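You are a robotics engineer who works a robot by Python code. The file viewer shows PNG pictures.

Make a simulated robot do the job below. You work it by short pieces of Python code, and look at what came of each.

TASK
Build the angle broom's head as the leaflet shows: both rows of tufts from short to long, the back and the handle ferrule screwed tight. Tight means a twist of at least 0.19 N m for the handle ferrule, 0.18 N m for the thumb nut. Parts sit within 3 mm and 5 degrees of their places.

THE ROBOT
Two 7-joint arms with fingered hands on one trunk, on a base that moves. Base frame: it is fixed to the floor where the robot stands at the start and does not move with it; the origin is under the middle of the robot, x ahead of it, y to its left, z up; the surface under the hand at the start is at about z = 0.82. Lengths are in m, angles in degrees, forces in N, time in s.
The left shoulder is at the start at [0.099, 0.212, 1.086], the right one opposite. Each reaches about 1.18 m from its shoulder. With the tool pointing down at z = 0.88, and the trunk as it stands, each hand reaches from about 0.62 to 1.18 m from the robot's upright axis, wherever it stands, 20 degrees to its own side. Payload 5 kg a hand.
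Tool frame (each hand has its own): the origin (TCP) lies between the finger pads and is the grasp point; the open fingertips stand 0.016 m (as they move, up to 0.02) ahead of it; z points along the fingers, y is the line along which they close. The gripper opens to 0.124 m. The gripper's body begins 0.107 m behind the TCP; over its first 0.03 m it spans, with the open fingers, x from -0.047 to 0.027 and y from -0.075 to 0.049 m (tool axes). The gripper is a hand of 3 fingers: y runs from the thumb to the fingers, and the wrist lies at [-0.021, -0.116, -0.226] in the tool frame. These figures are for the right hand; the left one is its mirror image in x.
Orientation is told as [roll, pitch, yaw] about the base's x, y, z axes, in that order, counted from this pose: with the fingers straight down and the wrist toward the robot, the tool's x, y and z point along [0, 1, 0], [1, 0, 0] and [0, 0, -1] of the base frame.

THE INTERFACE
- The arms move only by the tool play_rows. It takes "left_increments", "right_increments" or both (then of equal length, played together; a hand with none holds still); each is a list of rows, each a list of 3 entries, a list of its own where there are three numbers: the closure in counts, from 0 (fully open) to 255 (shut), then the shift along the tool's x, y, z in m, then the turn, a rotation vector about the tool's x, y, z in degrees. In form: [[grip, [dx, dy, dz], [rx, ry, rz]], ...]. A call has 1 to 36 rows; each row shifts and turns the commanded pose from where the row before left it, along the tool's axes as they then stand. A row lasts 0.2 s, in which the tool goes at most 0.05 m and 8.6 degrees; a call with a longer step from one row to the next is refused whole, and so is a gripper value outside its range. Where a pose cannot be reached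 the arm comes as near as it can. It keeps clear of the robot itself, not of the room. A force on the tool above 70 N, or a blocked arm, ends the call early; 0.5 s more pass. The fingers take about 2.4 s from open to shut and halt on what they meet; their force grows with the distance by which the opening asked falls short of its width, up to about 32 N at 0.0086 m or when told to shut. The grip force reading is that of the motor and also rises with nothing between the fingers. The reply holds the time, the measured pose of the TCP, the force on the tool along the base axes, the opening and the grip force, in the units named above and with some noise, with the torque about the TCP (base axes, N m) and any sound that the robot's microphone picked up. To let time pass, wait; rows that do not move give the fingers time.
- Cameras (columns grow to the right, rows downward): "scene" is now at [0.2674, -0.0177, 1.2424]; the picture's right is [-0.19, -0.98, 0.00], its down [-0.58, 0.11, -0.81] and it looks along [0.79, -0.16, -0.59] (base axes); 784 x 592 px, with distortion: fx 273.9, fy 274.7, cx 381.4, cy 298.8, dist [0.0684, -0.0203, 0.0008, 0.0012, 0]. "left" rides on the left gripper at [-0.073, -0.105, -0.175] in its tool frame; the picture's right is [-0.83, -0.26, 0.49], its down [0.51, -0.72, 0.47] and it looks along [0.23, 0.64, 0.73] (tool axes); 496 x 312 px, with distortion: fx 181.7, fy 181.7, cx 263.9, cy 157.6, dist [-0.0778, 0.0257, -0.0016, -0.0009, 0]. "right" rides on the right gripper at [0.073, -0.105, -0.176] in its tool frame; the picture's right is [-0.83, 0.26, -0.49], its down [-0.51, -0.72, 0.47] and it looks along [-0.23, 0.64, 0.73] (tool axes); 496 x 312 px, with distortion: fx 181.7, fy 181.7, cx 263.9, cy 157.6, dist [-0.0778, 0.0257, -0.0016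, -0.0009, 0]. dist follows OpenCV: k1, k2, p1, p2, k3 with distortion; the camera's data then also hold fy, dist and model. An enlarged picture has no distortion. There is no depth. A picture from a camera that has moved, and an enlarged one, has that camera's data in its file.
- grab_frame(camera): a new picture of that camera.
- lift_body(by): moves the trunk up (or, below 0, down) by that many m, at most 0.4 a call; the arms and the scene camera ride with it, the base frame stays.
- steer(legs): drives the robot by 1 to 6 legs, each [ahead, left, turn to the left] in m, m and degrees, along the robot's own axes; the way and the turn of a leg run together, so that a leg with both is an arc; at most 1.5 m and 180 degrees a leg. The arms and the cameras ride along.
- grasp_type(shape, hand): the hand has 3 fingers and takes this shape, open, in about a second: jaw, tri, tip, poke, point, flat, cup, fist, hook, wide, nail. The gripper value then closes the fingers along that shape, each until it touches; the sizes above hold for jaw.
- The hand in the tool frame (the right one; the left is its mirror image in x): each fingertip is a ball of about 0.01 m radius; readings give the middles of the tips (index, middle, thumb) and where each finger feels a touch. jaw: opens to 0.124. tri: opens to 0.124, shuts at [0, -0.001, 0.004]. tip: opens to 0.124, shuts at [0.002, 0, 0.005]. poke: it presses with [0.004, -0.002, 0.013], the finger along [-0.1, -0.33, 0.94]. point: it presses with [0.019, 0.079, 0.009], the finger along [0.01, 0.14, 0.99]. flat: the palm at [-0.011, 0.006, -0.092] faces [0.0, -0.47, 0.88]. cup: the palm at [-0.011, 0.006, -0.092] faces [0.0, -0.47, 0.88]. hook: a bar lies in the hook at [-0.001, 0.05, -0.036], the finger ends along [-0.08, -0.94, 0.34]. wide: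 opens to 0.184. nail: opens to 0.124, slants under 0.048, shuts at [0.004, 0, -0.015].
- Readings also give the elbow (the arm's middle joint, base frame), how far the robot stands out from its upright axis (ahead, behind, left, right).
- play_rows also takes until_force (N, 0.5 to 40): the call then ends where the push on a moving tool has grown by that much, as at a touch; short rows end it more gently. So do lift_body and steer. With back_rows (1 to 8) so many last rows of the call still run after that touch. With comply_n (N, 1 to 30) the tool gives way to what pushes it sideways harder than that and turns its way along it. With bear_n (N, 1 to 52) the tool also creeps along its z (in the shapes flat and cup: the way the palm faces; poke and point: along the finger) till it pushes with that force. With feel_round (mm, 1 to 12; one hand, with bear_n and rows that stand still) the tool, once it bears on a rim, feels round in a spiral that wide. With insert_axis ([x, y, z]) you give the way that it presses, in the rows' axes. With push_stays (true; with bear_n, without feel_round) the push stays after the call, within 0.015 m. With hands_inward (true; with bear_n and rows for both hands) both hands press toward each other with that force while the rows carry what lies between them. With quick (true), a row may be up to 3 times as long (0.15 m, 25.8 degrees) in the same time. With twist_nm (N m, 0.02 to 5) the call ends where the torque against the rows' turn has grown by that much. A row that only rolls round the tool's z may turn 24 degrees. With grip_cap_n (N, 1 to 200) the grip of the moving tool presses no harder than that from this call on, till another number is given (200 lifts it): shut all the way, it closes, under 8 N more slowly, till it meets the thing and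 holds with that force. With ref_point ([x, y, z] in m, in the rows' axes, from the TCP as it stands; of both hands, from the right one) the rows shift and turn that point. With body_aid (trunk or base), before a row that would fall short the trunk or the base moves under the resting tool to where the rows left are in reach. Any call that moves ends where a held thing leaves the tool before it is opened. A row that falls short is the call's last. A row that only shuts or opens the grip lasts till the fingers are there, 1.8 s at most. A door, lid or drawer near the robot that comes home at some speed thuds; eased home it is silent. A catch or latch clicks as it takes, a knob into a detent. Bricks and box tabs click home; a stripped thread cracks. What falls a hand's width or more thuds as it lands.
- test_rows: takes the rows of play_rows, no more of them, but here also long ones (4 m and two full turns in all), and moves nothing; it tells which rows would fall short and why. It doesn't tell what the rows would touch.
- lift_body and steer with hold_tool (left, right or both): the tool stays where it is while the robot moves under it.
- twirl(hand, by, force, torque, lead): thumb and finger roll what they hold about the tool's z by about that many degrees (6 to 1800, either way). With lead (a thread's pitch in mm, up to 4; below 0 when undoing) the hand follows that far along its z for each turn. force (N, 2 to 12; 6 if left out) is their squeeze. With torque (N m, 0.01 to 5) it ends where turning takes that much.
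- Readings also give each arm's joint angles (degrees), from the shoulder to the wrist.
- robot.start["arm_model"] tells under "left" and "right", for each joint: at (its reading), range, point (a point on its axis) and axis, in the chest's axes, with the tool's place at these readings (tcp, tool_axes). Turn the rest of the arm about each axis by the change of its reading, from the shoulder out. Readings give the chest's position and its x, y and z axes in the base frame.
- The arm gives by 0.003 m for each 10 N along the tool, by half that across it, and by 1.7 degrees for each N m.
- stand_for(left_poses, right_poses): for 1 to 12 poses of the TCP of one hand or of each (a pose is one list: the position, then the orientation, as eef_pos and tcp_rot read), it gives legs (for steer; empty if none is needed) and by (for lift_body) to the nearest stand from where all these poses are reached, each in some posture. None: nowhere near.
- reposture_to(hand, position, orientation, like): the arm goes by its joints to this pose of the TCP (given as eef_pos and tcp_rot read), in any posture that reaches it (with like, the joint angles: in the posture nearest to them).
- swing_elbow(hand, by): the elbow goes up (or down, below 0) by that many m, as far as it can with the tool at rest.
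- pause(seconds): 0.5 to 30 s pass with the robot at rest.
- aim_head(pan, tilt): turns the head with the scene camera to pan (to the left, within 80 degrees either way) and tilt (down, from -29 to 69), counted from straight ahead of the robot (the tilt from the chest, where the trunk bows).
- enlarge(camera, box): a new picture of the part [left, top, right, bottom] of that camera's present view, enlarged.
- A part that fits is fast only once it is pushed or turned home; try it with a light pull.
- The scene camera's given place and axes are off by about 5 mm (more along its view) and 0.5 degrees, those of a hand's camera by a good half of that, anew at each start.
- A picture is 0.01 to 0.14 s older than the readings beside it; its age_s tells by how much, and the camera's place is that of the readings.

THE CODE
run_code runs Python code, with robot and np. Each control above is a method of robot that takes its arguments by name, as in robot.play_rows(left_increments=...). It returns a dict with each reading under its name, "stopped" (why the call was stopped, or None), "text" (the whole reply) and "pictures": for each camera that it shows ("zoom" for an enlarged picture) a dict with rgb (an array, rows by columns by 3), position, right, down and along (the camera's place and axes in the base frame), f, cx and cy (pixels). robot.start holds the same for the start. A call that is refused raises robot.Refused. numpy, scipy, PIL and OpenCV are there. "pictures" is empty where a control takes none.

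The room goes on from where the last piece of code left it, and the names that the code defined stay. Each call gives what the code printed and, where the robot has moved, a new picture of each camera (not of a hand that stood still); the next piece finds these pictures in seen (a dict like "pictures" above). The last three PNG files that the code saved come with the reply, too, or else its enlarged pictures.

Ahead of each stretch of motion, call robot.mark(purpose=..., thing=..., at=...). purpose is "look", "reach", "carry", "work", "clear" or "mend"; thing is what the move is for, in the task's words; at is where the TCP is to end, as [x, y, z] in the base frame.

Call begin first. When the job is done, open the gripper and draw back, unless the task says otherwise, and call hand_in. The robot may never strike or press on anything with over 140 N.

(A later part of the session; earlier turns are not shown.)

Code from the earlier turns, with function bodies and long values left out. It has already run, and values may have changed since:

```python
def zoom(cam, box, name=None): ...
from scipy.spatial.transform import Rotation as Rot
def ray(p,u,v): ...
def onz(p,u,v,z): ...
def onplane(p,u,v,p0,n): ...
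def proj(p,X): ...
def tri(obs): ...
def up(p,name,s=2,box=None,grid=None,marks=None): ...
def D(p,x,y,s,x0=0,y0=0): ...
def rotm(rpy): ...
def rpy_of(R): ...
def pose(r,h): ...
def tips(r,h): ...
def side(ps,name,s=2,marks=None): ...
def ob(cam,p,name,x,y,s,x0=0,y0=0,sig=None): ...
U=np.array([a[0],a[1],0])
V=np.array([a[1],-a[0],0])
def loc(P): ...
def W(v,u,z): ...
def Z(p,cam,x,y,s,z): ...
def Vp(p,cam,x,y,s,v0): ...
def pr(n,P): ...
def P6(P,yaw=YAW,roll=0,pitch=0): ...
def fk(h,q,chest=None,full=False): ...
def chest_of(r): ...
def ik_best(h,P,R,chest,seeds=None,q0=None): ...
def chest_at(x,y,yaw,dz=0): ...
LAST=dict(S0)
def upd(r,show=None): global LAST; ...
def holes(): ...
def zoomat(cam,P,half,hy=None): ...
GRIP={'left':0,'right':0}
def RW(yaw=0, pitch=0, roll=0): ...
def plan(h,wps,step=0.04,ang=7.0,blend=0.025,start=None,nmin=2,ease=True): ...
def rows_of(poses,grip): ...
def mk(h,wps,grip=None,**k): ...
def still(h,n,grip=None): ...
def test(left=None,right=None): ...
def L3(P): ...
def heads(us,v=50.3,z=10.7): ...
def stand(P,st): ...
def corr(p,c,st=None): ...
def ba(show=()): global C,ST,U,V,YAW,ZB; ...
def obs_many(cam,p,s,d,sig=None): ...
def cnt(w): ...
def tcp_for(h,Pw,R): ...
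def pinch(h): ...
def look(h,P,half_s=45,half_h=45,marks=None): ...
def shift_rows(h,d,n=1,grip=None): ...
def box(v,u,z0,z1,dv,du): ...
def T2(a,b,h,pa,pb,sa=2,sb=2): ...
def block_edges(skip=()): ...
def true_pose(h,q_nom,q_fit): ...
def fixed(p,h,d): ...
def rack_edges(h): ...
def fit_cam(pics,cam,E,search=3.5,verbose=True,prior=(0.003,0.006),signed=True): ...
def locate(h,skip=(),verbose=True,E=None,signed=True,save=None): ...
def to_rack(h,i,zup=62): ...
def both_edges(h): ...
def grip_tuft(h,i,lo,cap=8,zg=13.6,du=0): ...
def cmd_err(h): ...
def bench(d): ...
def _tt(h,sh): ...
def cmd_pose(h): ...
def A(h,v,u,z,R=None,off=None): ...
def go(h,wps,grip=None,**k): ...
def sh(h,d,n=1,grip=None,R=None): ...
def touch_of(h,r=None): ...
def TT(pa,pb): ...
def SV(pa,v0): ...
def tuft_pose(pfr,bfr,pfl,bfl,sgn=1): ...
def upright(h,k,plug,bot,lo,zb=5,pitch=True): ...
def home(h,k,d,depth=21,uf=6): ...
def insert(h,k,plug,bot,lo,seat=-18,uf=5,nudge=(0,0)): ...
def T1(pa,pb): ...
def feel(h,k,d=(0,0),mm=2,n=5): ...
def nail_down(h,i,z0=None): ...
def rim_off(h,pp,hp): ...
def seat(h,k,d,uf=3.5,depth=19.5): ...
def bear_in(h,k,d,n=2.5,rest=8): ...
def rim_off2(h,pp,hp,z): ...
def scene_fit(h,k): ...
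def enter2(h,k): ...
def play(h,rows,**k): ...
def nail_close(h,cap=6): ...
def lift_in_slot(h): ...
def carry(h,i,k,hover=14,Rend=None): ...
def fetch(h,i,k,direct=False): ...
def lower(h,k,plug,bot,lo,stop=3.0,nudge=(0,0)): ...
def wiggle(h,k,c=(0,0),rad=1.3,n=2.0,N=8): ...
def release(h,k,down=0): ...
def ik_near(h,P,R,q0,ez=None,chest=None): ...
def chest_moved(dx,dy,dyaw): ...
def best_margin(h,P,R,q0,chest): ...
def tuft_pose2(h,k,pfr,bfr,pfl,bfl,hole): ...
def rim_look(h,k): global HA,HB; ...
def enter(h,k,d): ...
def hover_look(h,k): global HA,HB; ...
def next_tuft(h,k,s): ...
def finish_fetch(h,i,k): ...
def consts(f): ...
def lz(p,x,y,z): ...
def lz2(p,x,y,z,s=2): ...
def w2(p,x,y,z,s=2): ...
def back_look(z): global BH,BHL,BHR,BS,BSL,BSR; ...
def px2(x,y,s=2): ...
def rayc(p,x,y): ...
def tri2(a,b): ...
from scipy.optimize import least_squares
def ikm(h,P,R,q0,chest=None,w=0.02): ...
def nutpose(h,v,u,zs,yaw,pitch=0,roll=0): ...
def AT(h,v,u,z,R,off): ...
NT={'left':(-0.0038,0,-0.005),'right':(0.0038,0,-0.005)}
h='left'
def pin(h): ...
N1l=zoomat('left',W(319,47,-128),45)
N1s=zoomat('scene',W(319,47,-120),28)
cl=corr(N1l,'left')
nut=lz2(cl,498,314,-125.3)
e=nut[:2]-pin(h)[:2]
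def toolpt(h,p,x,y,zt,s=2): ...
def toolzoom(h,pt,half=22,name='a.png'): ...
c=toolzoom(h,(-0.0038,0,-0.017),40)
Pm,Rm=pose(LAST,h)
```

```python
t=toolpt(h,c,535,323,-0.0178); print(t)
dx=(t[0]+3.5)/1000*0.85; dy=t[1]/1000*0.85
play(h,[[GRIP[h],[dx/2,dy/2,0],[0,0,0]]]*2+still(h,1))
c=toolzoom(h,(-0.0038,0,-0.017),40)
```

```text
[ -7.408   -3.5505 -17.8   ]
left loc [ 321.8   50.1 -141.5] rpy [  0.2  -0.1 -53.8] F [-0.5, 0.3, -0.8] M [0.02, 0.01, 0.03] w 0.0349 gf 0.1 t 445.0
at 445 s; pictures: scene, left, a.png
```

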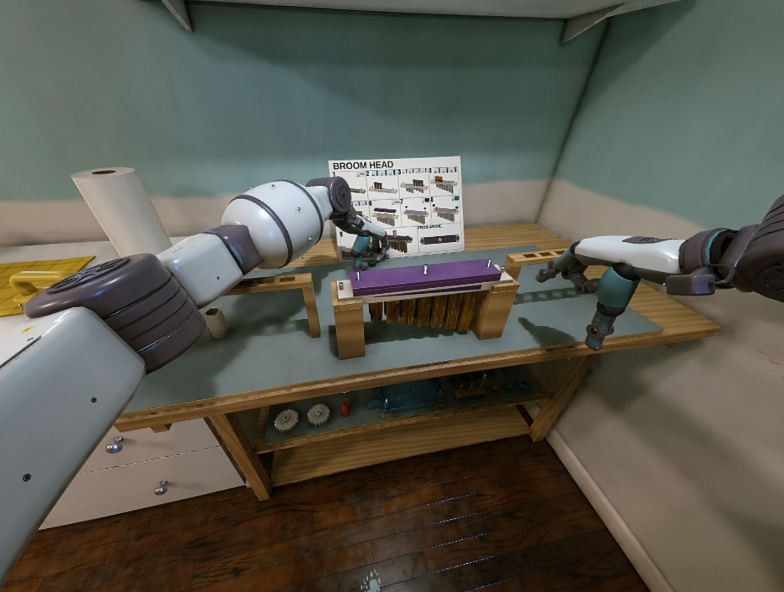

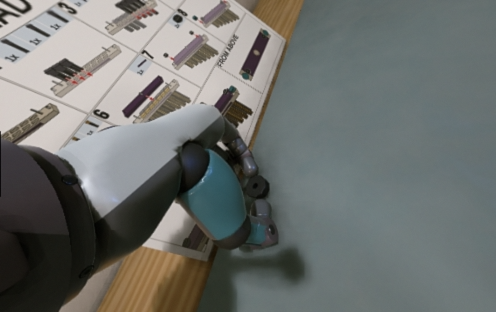

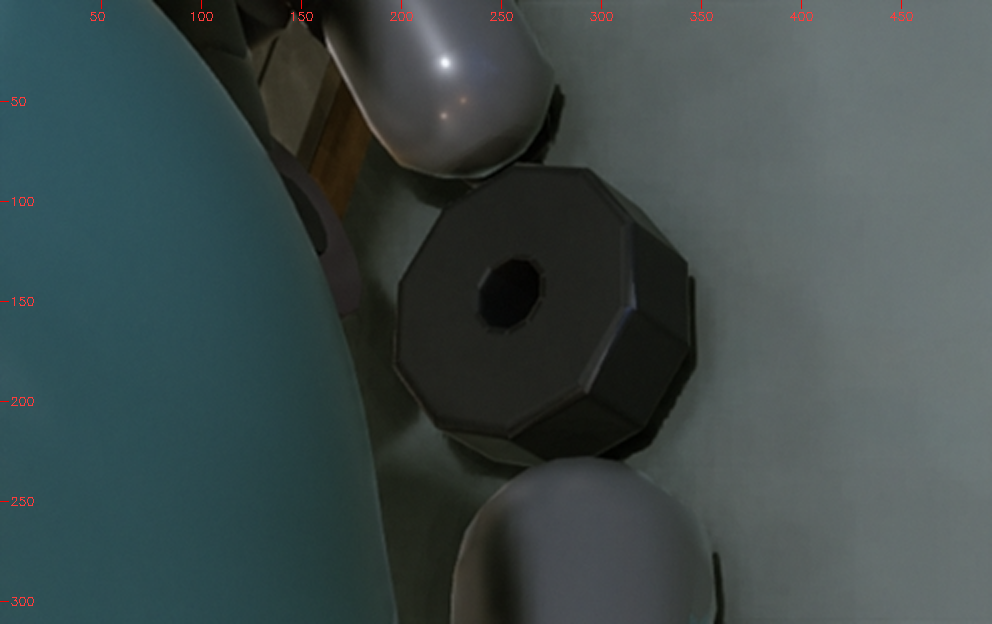

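```python
print(toolpt(h,c,511,294,-0.0178))
play(h,sh(h,(0,0,-1),1)+still(h,3,255),bear_n=2.5,grip_cap_n=6)
print(LAST['left_fingertips'])
tch=LAST.get('left_touch')
if 0.018<LAST['left_grip_width']<0.028:
    robot.mark(purpose='carry',thing='thumb nut 1',at=L3(W(4,-122,28)))
    play(h,sh(h,(-2,2,16),2)+sh(h,(-6,6,20),1))
    print(LAST['left_fingertips'])
c=toolzoom(h,(-0.0038,0,-0.017),40)
Pm,Rm=pose(LAST,h)
N1s=zoomat('scene',Pm+Rm@np.array([-0.0038,0,-0.012]),20); up(N1s,'b.png',1,grid=50)
```

```text
[ -5.9759   0.9077 -17.8   ]
left loc [ 322.2   49.7 -144. ] rpy [  0.2  -0.1 -53.7] F [0.9, -1.0, 1.5] M [-0.01, 0.01, -0.02] w 0.0209 gf 6.1 t 447.1
  > left_mean force: [0.27, -0.73, 1.61]
  > left_touch: [[-0.0055, 0.0127, -0.0138], -, [-0.0043, -0.0139, -0.0166]]
[[-0.0045, 0.0187, -0.015], [0.0134, -0.0051, -0.0685], [-0.0029, -0.0224, -0.0176]]
left loc [ 323.4   61.  -108.5] rpy [  0.2   0.  -53.7] F [0.5, 0.4, -0.1] M [0.02, 0.0, 0.01] w 0.0198 gf 6.2 t 448.3
  > left_touch: [[-0.0051, 0.0112, -0.0149], -, [-0.0043, -0.0141, -0.0158]]
[[-0.0045, 0.0187, -0.015], [0.0132, -0.003, -0.0702], [-0.0029, -0.0224, -0.0176]]
at 448 s; pictures: scene, left, a.png, b.png
```

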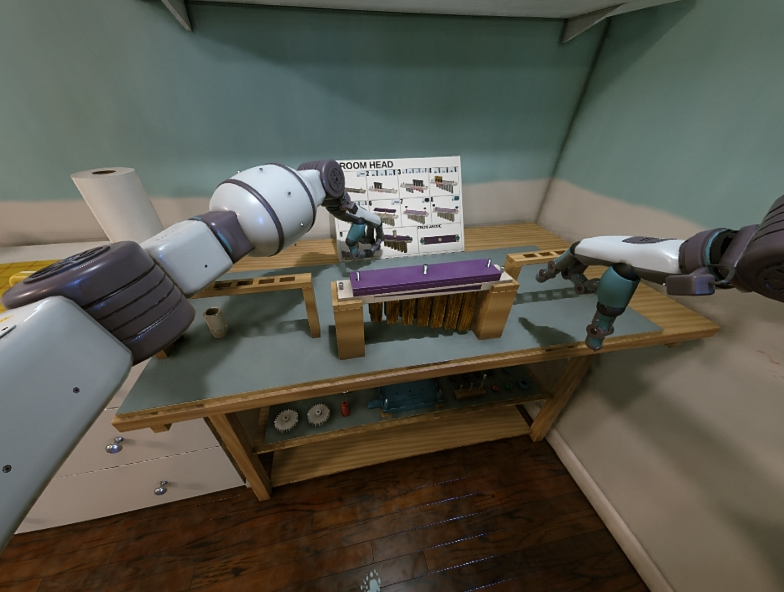

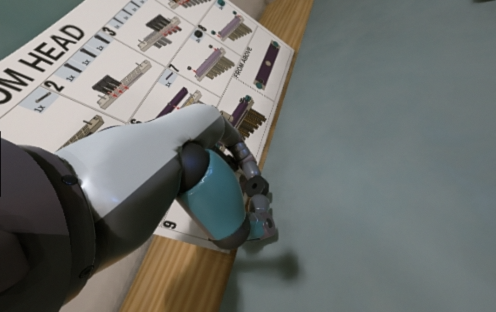

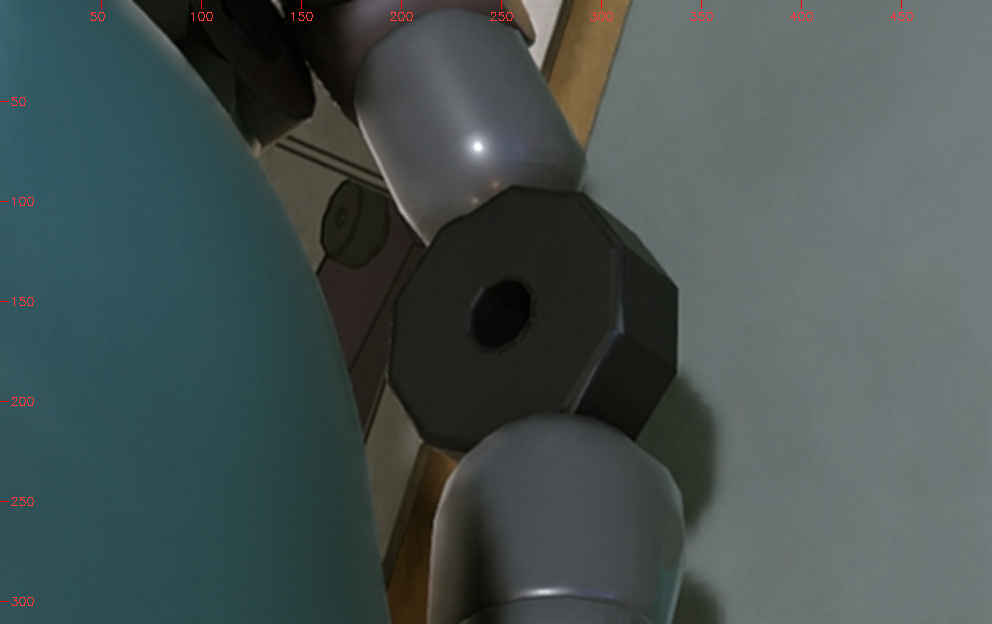

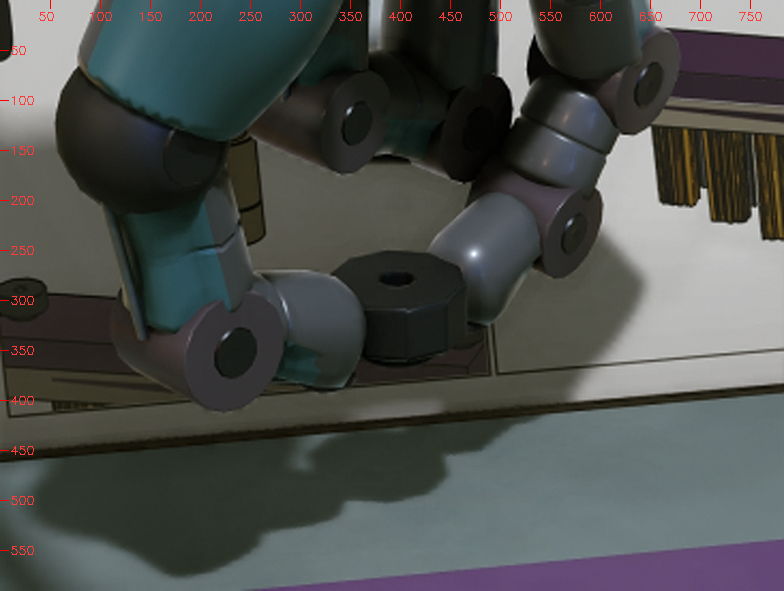

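```python
print(toolpt(h,c,502,315,-0.0192))
Rs=RW(-90,0,0)
NB=(-0.0045,-0.0013,-0.0055)
st=cmd_pose(h)[:2]
Pt=W(0.6,-123.2,39)-Rs@np.array(NB)
poses=plan(h,[(W(250,30,10),RW(-60,0,0)),(W(40,-110,62),Rs),(Pt,Rs)],start=st,step=0.035,blend=0.04)
for p_,r_ in poses: print(np.round(loc(p_)),end=' ')
rows=rows_of(poses,255)+still(h,1,255)
print(test(left=rows))
play(h,rows)
print(LAST['left_joint angles'],LAST["left joints allow a turn about the tool's z of"])
def nut_look(u,z,cams=('scene','left','right')):
    global NS,NL,NR
    NS=zoomat('scene',W(0,u,z),22); up(NS,'a.png',1,grid=50)
    if 'left' in cams: NL=zoomat('left',W(0,u,z),40); up(NL,'b.png',2,grid=50)
    if 'right' in cams: NR=zoomat('right',W(0,u,z),32); up(NR,'c.png',2,grid=50)
nut_look(-123,38)
```

```text
[ -4.2724  -1.0917 -19.2   ]
[ 323.   60. -108.] [316.  57. -97.] [299.  50. -70.] [282.  43. -42.] [265.  36. -15.] [243.  24.   7.] [216.   8.  18.] [189. -10.  25.] [162. -29.  32.] [135. -47.  38.] [108. -65.  45.] [ 81. -83.  52.] [ 58. -98.  56.] [  30. -114.   53.] [  12. -121.   40.] [   5. -124.   33.] every row is in reach
left fingertips at the last pose, as now bent (base frame): [[0.518, -0.257, 1.018], [0.539, -0.238, 1.074], [0.526, -0.217, 1.02]]
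left loc [   4.3 -124.2   34.2] rpy [ -0.1  -0.1 -89.9] F [-0.4, 0.1, -0.8] M [-0.02, 0.01, -0.01] w 0.02 gf 5.9 t 451.8
  > left_touch: [[-0.0044, 0.0101, -0.0151], -, [-0.0046, -0.0132, -0.0158]]
[126.0, 4.2, -71.7, 82.9, 94.8, -71.6, -11.8] [90.0, -170.0]
at 452 s; pictures: scene, left, a.png, b.png, c.png
```

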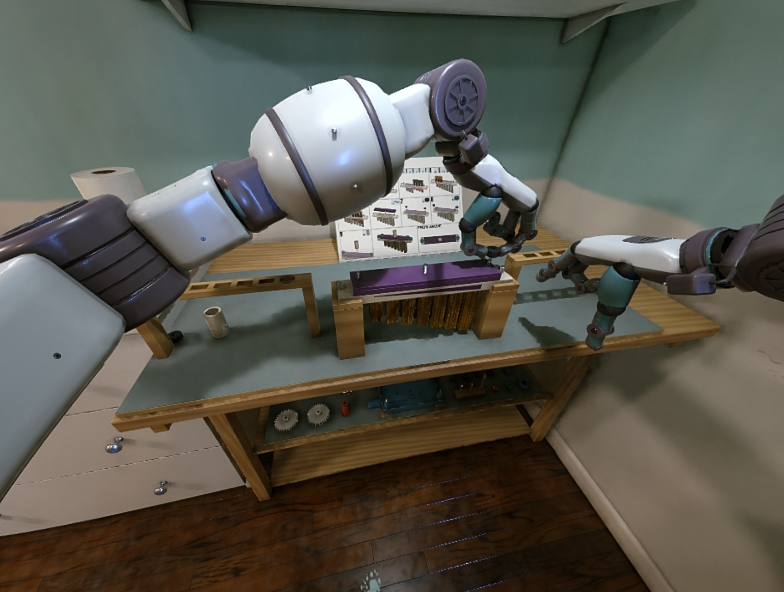

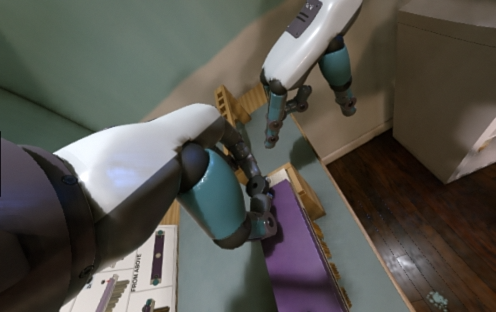

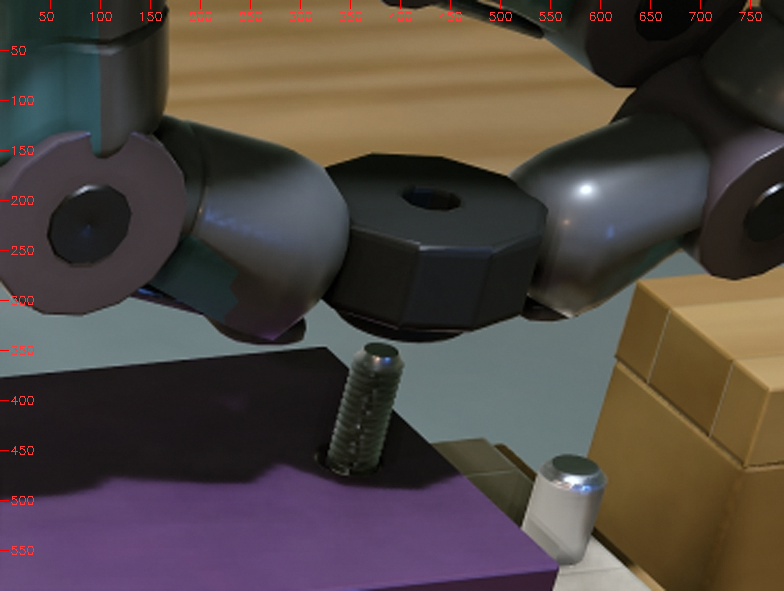

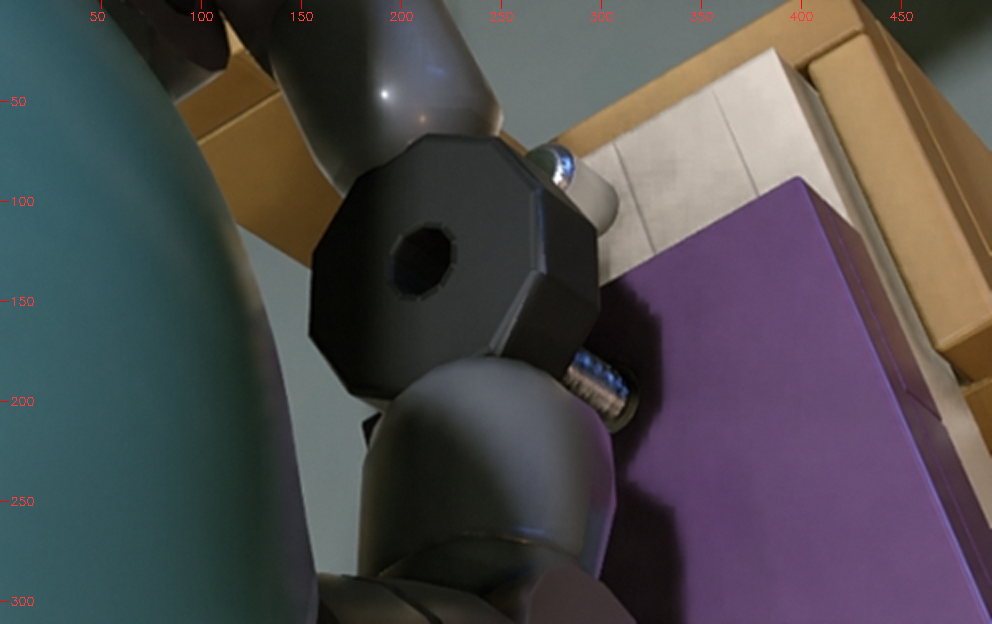

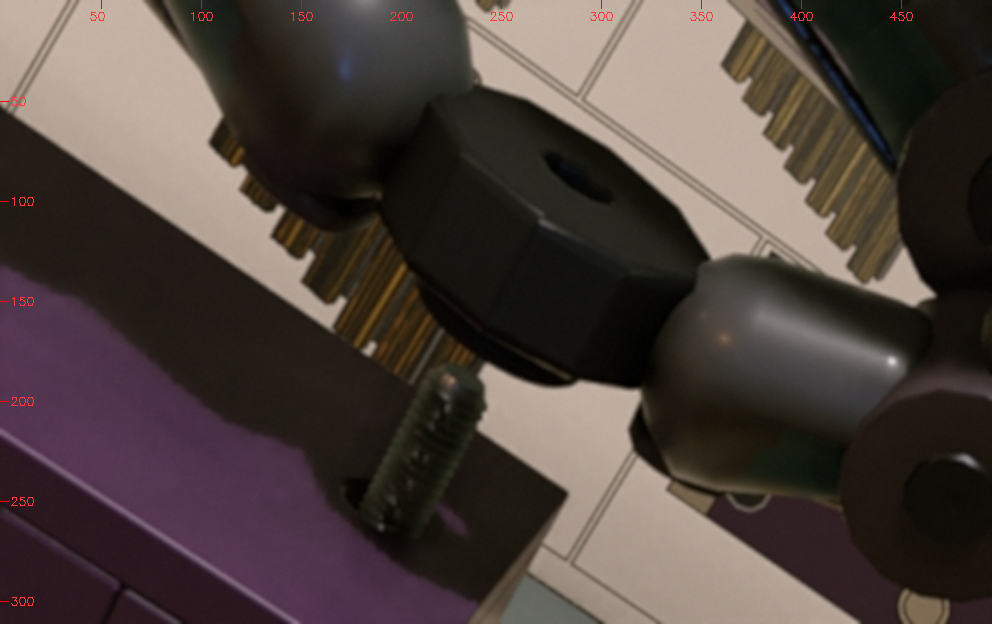

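```python
cs=corr(NS,'scene'); cl=corr(NL,'left'); cr=corr(NR,'right')
def T2(a,b): 
    X,e=tri2(a,b); return np.round(np.r_[loc(X),e],2)
hole=T2(rayc(cs,432,198),rayc(cr,*px2(579,177))); stud=T2(rayc(cs,381,350),rayc(cr,*px2(462,373)))
print('hole',hole,'stud',stud,'d',hole-stud)
print('hole s-l',T2(rayc(cs,432,198),rayc(cl,*px2(423,262))),'hole r-l',T2(rayc(cr,*px2(579,177)),rayc(cl,*px2(423,262))))
print('back far-right',T2(rayc(cs,327,347),rayc(cr,*px2(568,492))),'near-right s-l',T2(rayc(cs,558,567),rayc(cl,*px2(797,177))))
print('corner',T2(rayc(cs,418,244),rayc(cl,*px2(543,272))),T2(rayc(cs,409,325),rayc(cl,*px2(597,313))))
# fit the decagon prism to corners seen in the left and scene pictures
def nutfit(obs,x0,Rc=13.0,H=11.0):
    def pts(x):
        Rn_=Rot.from_euler('xyz',[x[3],x[4],0],degrees=True).as_matrix()
        def P(k,dz):
            if k is None: q=np.array([0,0,-dz])
            else:
                a=np.radians(x[5]+36*k); q=np.array([Rc*np.cos(a),Rc*np.sin(a),-dz])
            return W(*(x[:3]+Rn_@q))
        return P
    def f(x):
        P=pts(x); r=[]
        for i,(c_,s_,k,dz,xy) in enumerate(obs):
            o,d=rayc(c_,*px2(*xy,s_)); X=P(k,dz); r+=list(np.cross(X-o,d)*1000)
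        return np.array(r)
    s_=least_squares(f,x0); return s_.x,np.abs(s_.fun).max()
for nm,xy in dict(a=(543,272),b=(535,186),c=(498,139),d=(425,135),e=(357,175),f=(313,252),g=(309,336),h_=(350,393),i=(492,352)).items():
    p_=lz2(cl,*xy,hole[2]); c0=lz2(cl,423,262,hole[2]); d_=p_-c0; print(nm,np.round(np.hypot(d_[0],d_[1]),1),np.round(np.degrees(np.arctan2(d_[1],d_[0])),1))
```

```text
hole [  -2.45 -122.61   52.75    0.32] stud [  -1.96 -121.54   32.83    0.27] d [-0.49 -1.07 19.92  0.05]
hole s-l [   0.85 -124.53   51.06    0.73] hole r-l [   0.08 -122.68   52.19    1.08]
back far-right [  24.71 -132.39   18.33    0.24] near-right s-l [ -26.91 -134.52   16.11    0.49]
corner [ -10.3  -116.65   51.36    0.43] [ -10.17 -117.59   40.64    1.82]
a 13.2 145.8
b 12.7 -175.5
c 13.2 -143.9
d 13.1 -106.4
e 13.4 -71.3
f 13.1 -34.4
g 13.2 3.0
h_ 13.4 38.7
i 12.6 108.4
at 452 s; pictures: none, as the robot has not moved
```

```python
def bright(p,g=0.5):
    q=dict(p); q['rgb']=(255*(p['rgb']/255.)**g).astype(np.uint8); return q
import cv2
def drawnut(c_,ctr,a0,s_,name,box=None,tilt=(0,0)):
    im=bright(c_)['rgb']; k_=s_*2
    im=cv2.resize(im,None,fx=k_,fy=k_,interpolation=cv2.INTER_CUBIC)
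    Rn_=Rot.from_euler('xyz',[tilt[0],tilt[1],0],degrees=True).as_matrix()
    for k in range(10):
        a=np.radians(a0+36*k)
        for dz,col in ((0,(255,0,0)),(11,(0,255,0))):
            X=W(*(np.array(ctr)+Rn_@np.array([13.1*np.cos(a),13.1*np.sin(a),-dz])))
            x_,y_=np.ravel(proj(c_,X)); cv2.drawMarker(im,(int((x_+.5)*k_),int((y_+.5)*k_)),col,cv2.MARKER_CROSS,9,1)
    x_,y_=np.ravel(proj(c_,W(*ctr))); cx_,cy_=int(x_*k_),int(y_*k_)
    im=im[max(cy_-220,0):cy_+420,max(cx_-450,0):cx_+450]
    from PIL import Image; Image.fromarray(im).save(name)
drawnut(cs,hole[:3],146,1,'a.png'); drawnut(cr,hole[:3],146,2,'b.png')
```

```text
at 452 s; pictures: a.png, b.png
```

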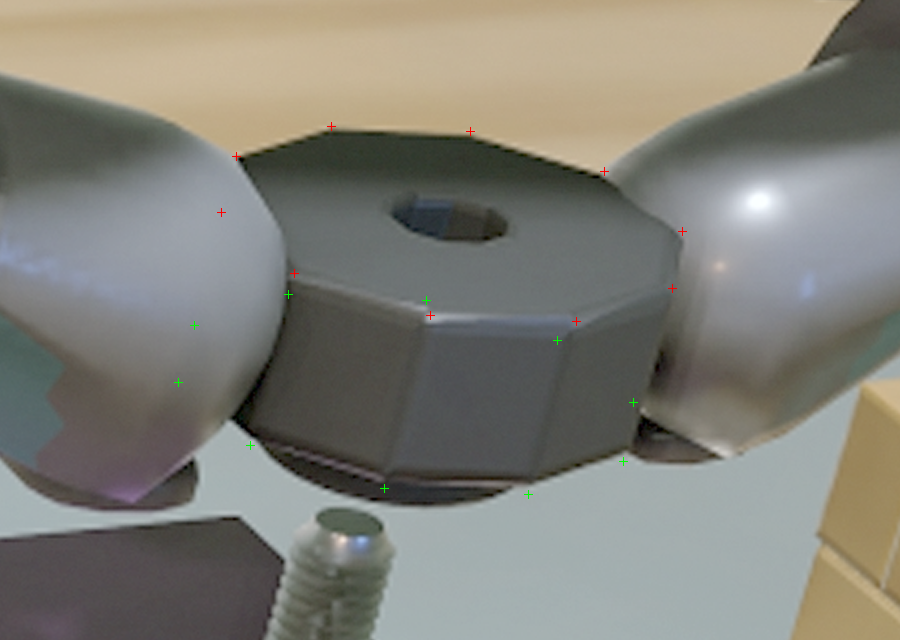

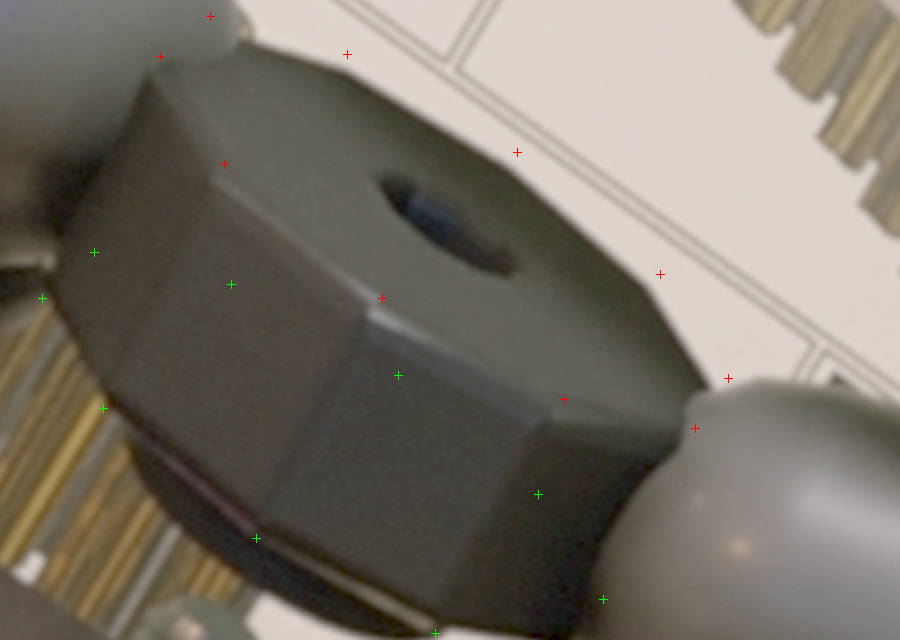

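```python
print(loc(cmd_pose(h)[0]))
play(h,sh(h,(0.6,0.9,-4),2)+still(h,1))
nut_look(-123,38,('scene','right'))
```

```text
[   4.8216 -124.2104   33.0883]
left loc [   6.6 -123.6   28. ] rpy [ -0.2  -0.1 -89.9] F [-1.0, -0.3, 0.7] M [0.0, 0.01, -0.02] w 0.02 gf 6.0 t 452.5
  > left_touch: [[-0.0058, 0.0112, -0.015], -, [-0.0049, -0.0146, -0.0163]]
at 453 s; pictures: scene, left, a.png, c.png
```

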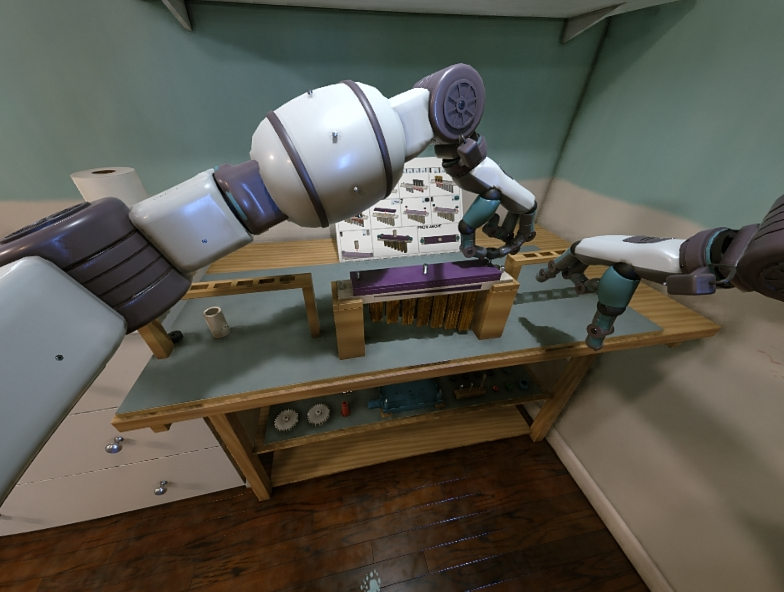

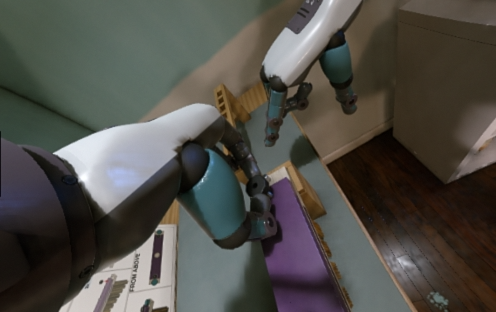

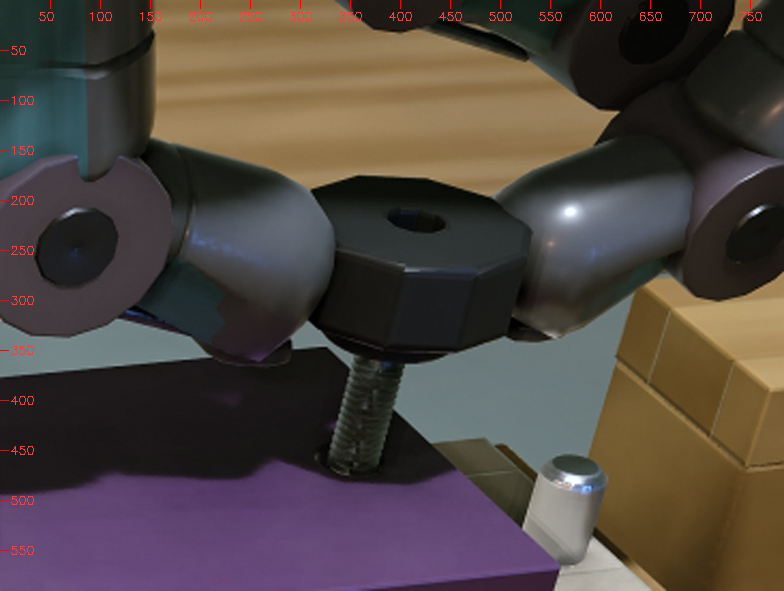

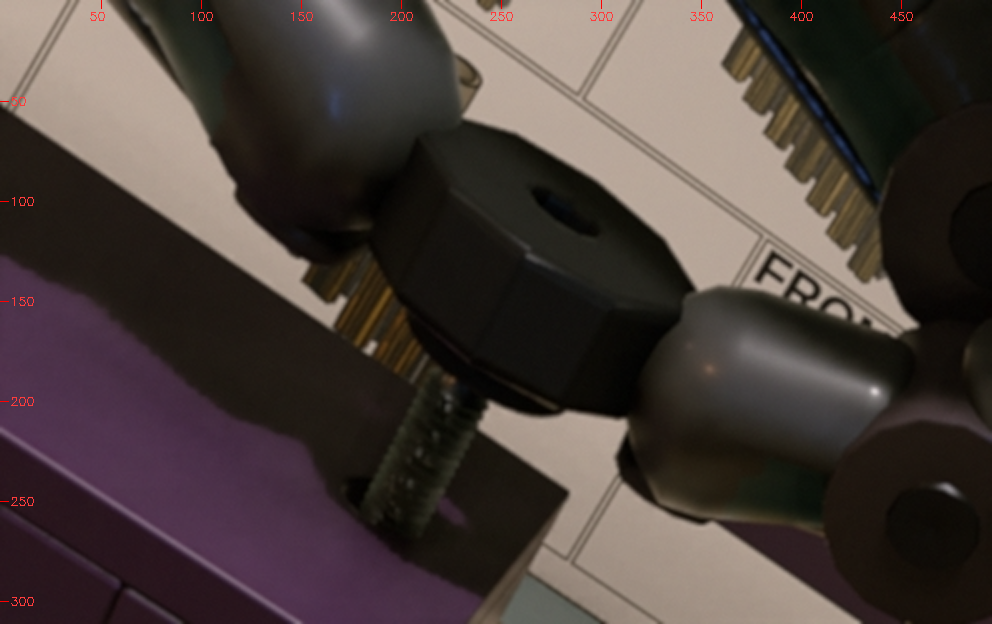

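```python
cs=corr(NS,'scene'); cr=corr(NR,'right')
hole=T2(rayc(cs,416,220),rayc(cr,*px2(565,211))); print(hole, hole-stud)
print(NS.get('age_s'),NR.get('age_s'))
nut_look(-123,38,('scene','right'))
print(loc(cmd_pose(h)[0]))
```

```text
[  -0.43 -122.48   48.97    0.29] [ 1.53 -0.94 16.14  0.02]
0.076 0.095
[   5.881  -125.0262   29.071 ]
at 453 s; pictures: scene, a.png, c.png
```

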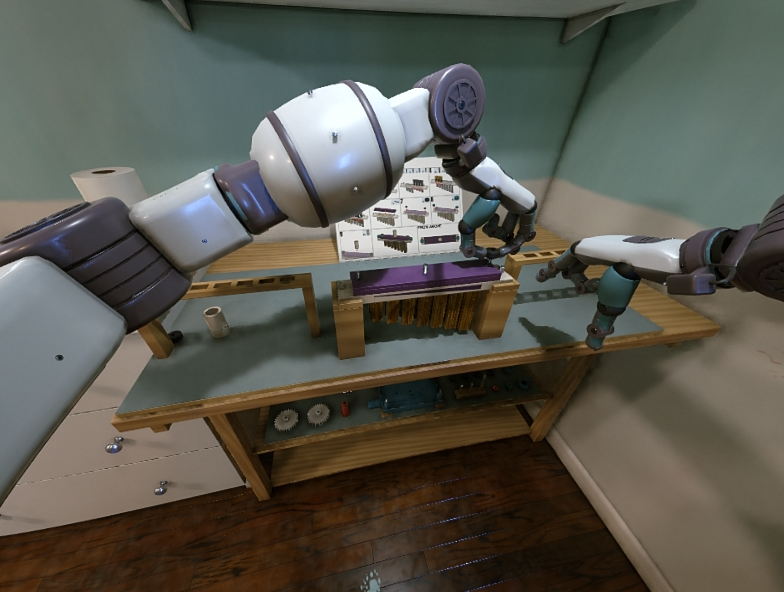

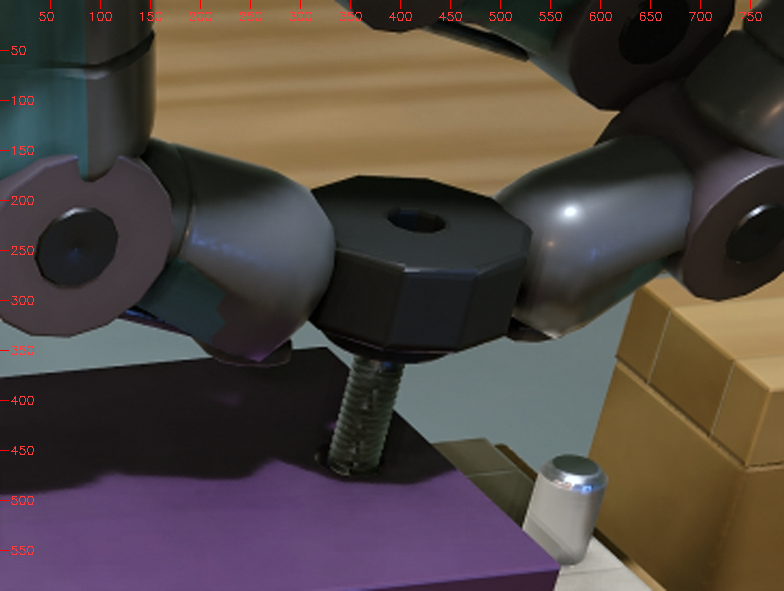

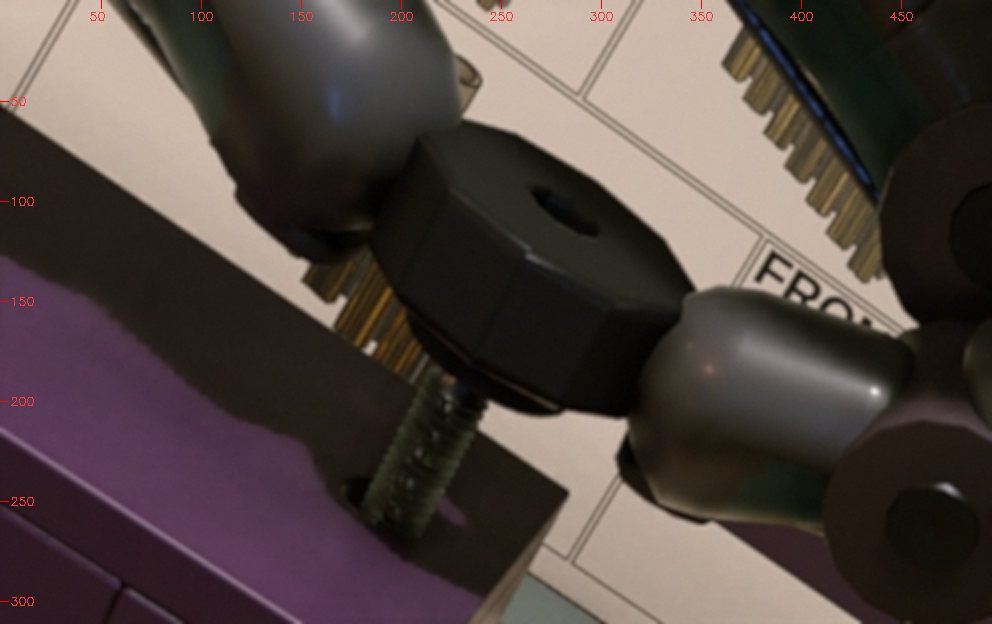

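```python
play(h,sh(h,(-0.8,0.9,-1),1),show=False)
play(h,still(h,5),bear_n=2.5)
nut_look(-123,38,('scene','right'))
```

```text
> left_touch: [[-0.0052, 0.0121, -0.0153], -, [-0.0052, -0.0146, -0.0157]]
left loc [   7.1 -124.2   25.4] rpy [  0.1  -0.4 -89.9] F [-0.2, -0.2, 2.1] M [0.0, 0.0, 0.03] w 0.0199 gf 5.8 t 454.2
  > left_mean force: [-0.07, -0.01, 0.71]
  > left_touch: [[-0.0051, 0.0112, -0.0147], -, [-0.0037, -0.0133, -0.0157]]
at 454 s; pictures: scene, left, a.png, c.png
```

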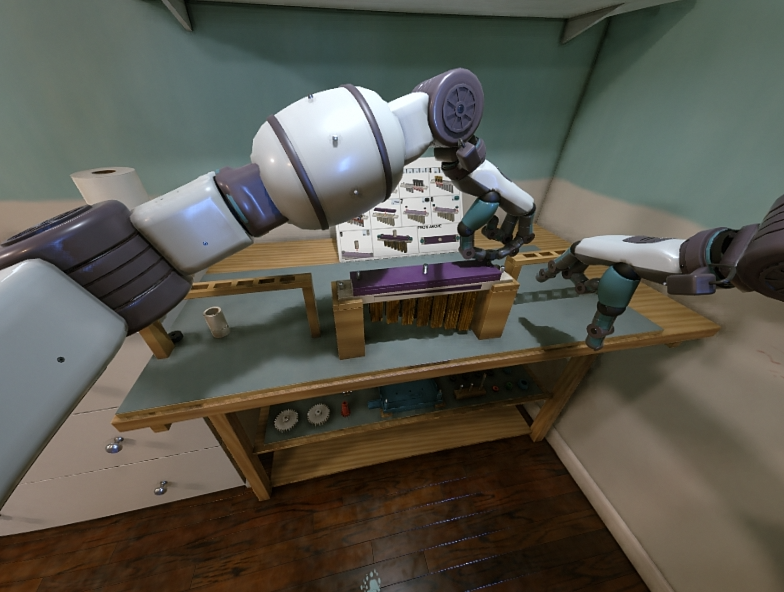

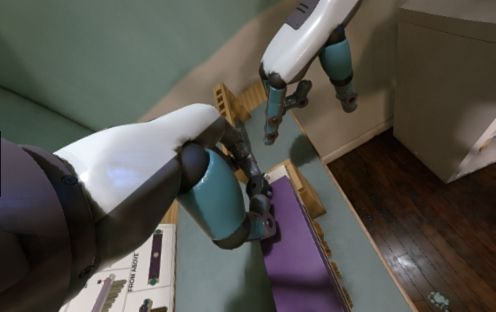

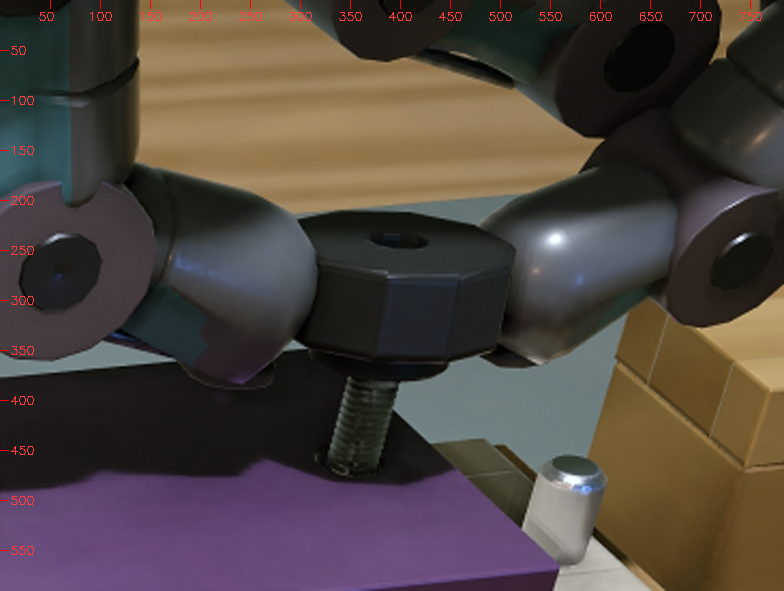

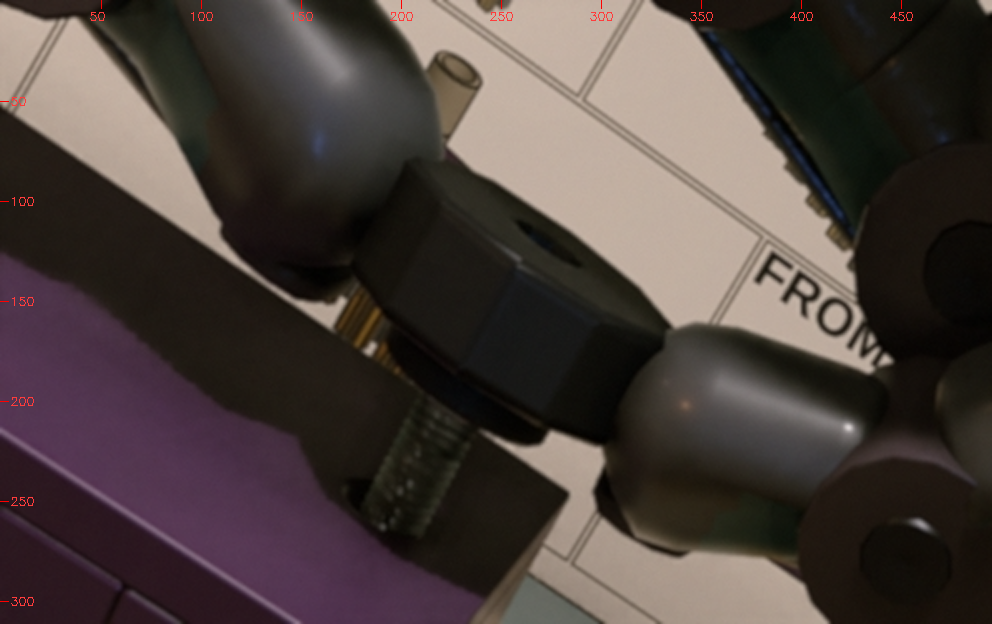

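```python
cs=corr(NS,'scene'); cr=corr(NR,'right')
hole=T2(rayc(cs,399,241),rayc(cr,*px2(551,245))); print(hole, hole-stud)
NL=zoomat('left',W(0,-123,38),40); up(bright(NL,0.6),'b.png',2,grid=50)
obs=[(cs,1,None,0,(399,241)),(cr,2,None,0,(551,245)),(cs,1,0,0,(387,272)),(cs,1,1,0,(459,274)),(cs,1,0,10.5,(373,359)),(cs,1,1,10.5,(445,362)),(cr,2,1,0,(517,258)),(cr,2,1,10.5,(464,371)),(cr,2,2,0,(598,326)),(cr,2,0,0,(442,195)),(cs,1,2,0,(505,269))]
x,e=nutfit(obs,np.r_[hole[:3],0,0,146]); print(np.round(x,1),e)
ax=Rot.from_euler('xyz',[x[3],x[4],0],degrees=True).as_matrix()[:,2]; print('bottom-stud',x[:3]-14*ax-stud[:3])
```

```text
[   1.64 -122.53   45.33    0.27] [ 3.6  -0.99 12.5   0.  ]
[   1.4 -122.5   45.3    2.     8.7  144. ] 1.0689519219657662
bottom-stud [ 1.2475 -0.4351 -1.3663]
at 454 s; pictures: b.png
```

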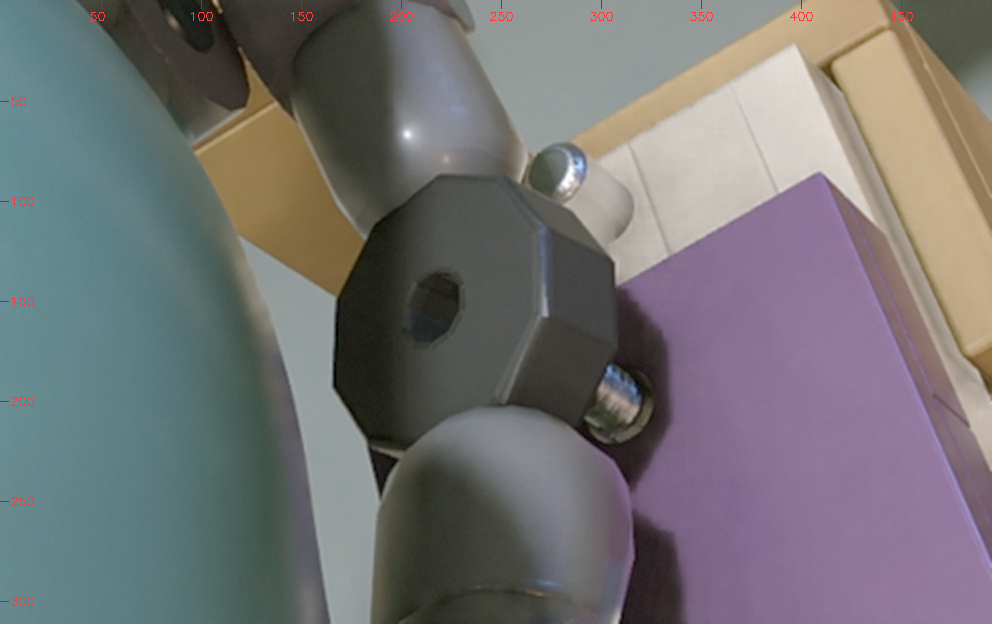

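```python
play(h,sh(h,(-2.8,0.6,0),3)+still(h,2),bear_n=2)
nut_look(-123,38,('scene','right'))
```

```text
left loc [   7.8 -123.3   23.7] rpy [  0.1  -0.3 -89.9] F [-0.7, -3.2, 0.9] M [0.02, 0.01, 0.02] w 0.0196 gf 6.2 t 455.4
  > left_mean force: [-1.67, -2.84, 0.2]
  > left_touch: [[-0.0052, 0.0111, -0.0159], -, [-0.003, -0.0131, -0.0177]]
at 455 s; pictures: scene, a.png, c.png
```

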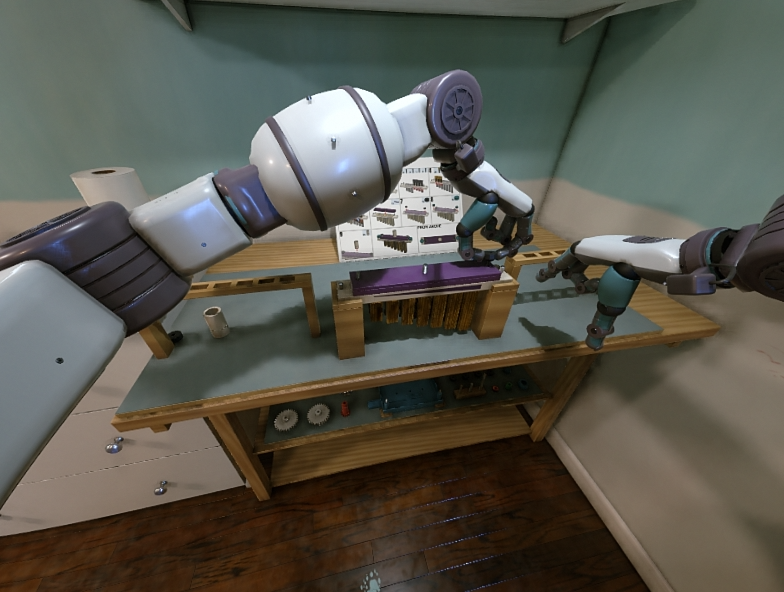

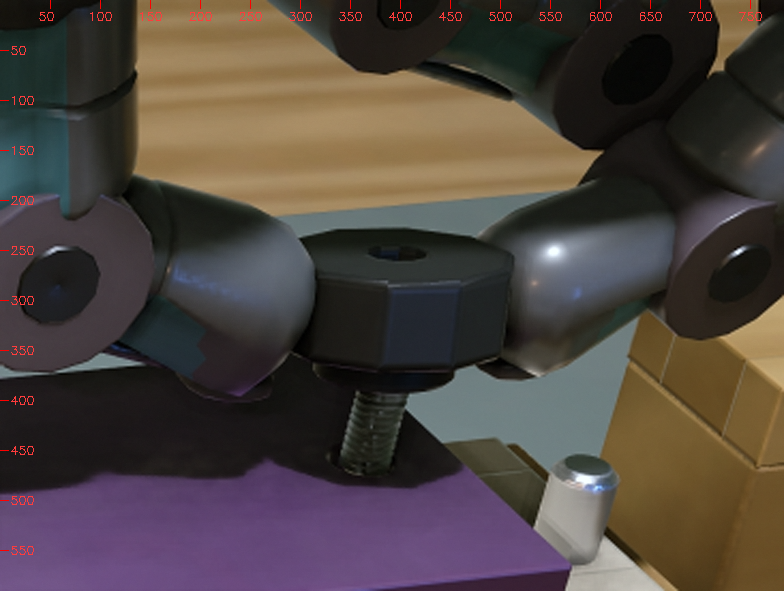

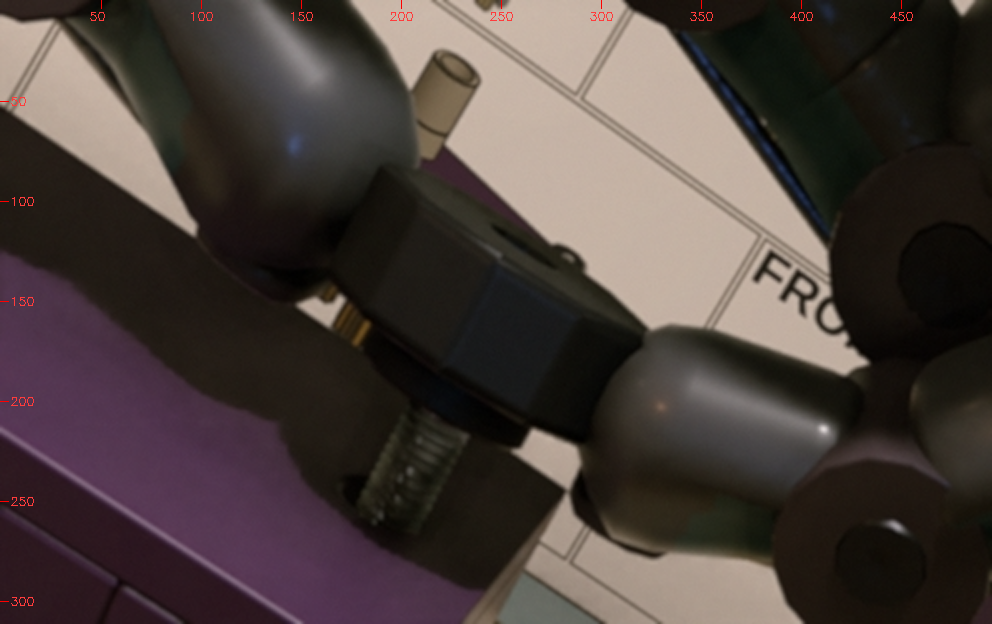

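```python
def sh(h,d,n=1,grip=None,R=None):
    if R is None: R=pose(LAST,h)[1]
    w=(d[0]*V+d[1]*U+np.array([0,0,d[2]]))/1000.
    g=GRIP[h] if grip is None else grip
    return [[g,[float(x) for x in R.T@w/n],[0,0,0]] for _ in range(n)]
print(sh(h,(-3.4,-2.2,0),1))
play(h,sh(h,(-3.4,-2.2,0),3)+still(h,2),bear_n=2)
nut_look(-123,38,('scene','right'))
```

```text
[[255.0, [-0.003403096803530882, 0.002195199601831125, 5.554630353889883e-06], [0, 0, 0]]]
left loc [   5.1 -124.1   21.7] rpy [  0.1  -0.3 -89.9] F [-1.3, -0.7, -0.2] M [-0.04, -0.01, -0.03] w 0.0202 gf 6.1 t 456.7
  > left_mean force: [0.05, 0.24, -0.16]
  > left_touch: [[-0.0051, 0.0114, -0.015], -, [-0.0046, -0.0141, -0.0163]]
at 457 s; pictures: scene, a.png, c.png
```

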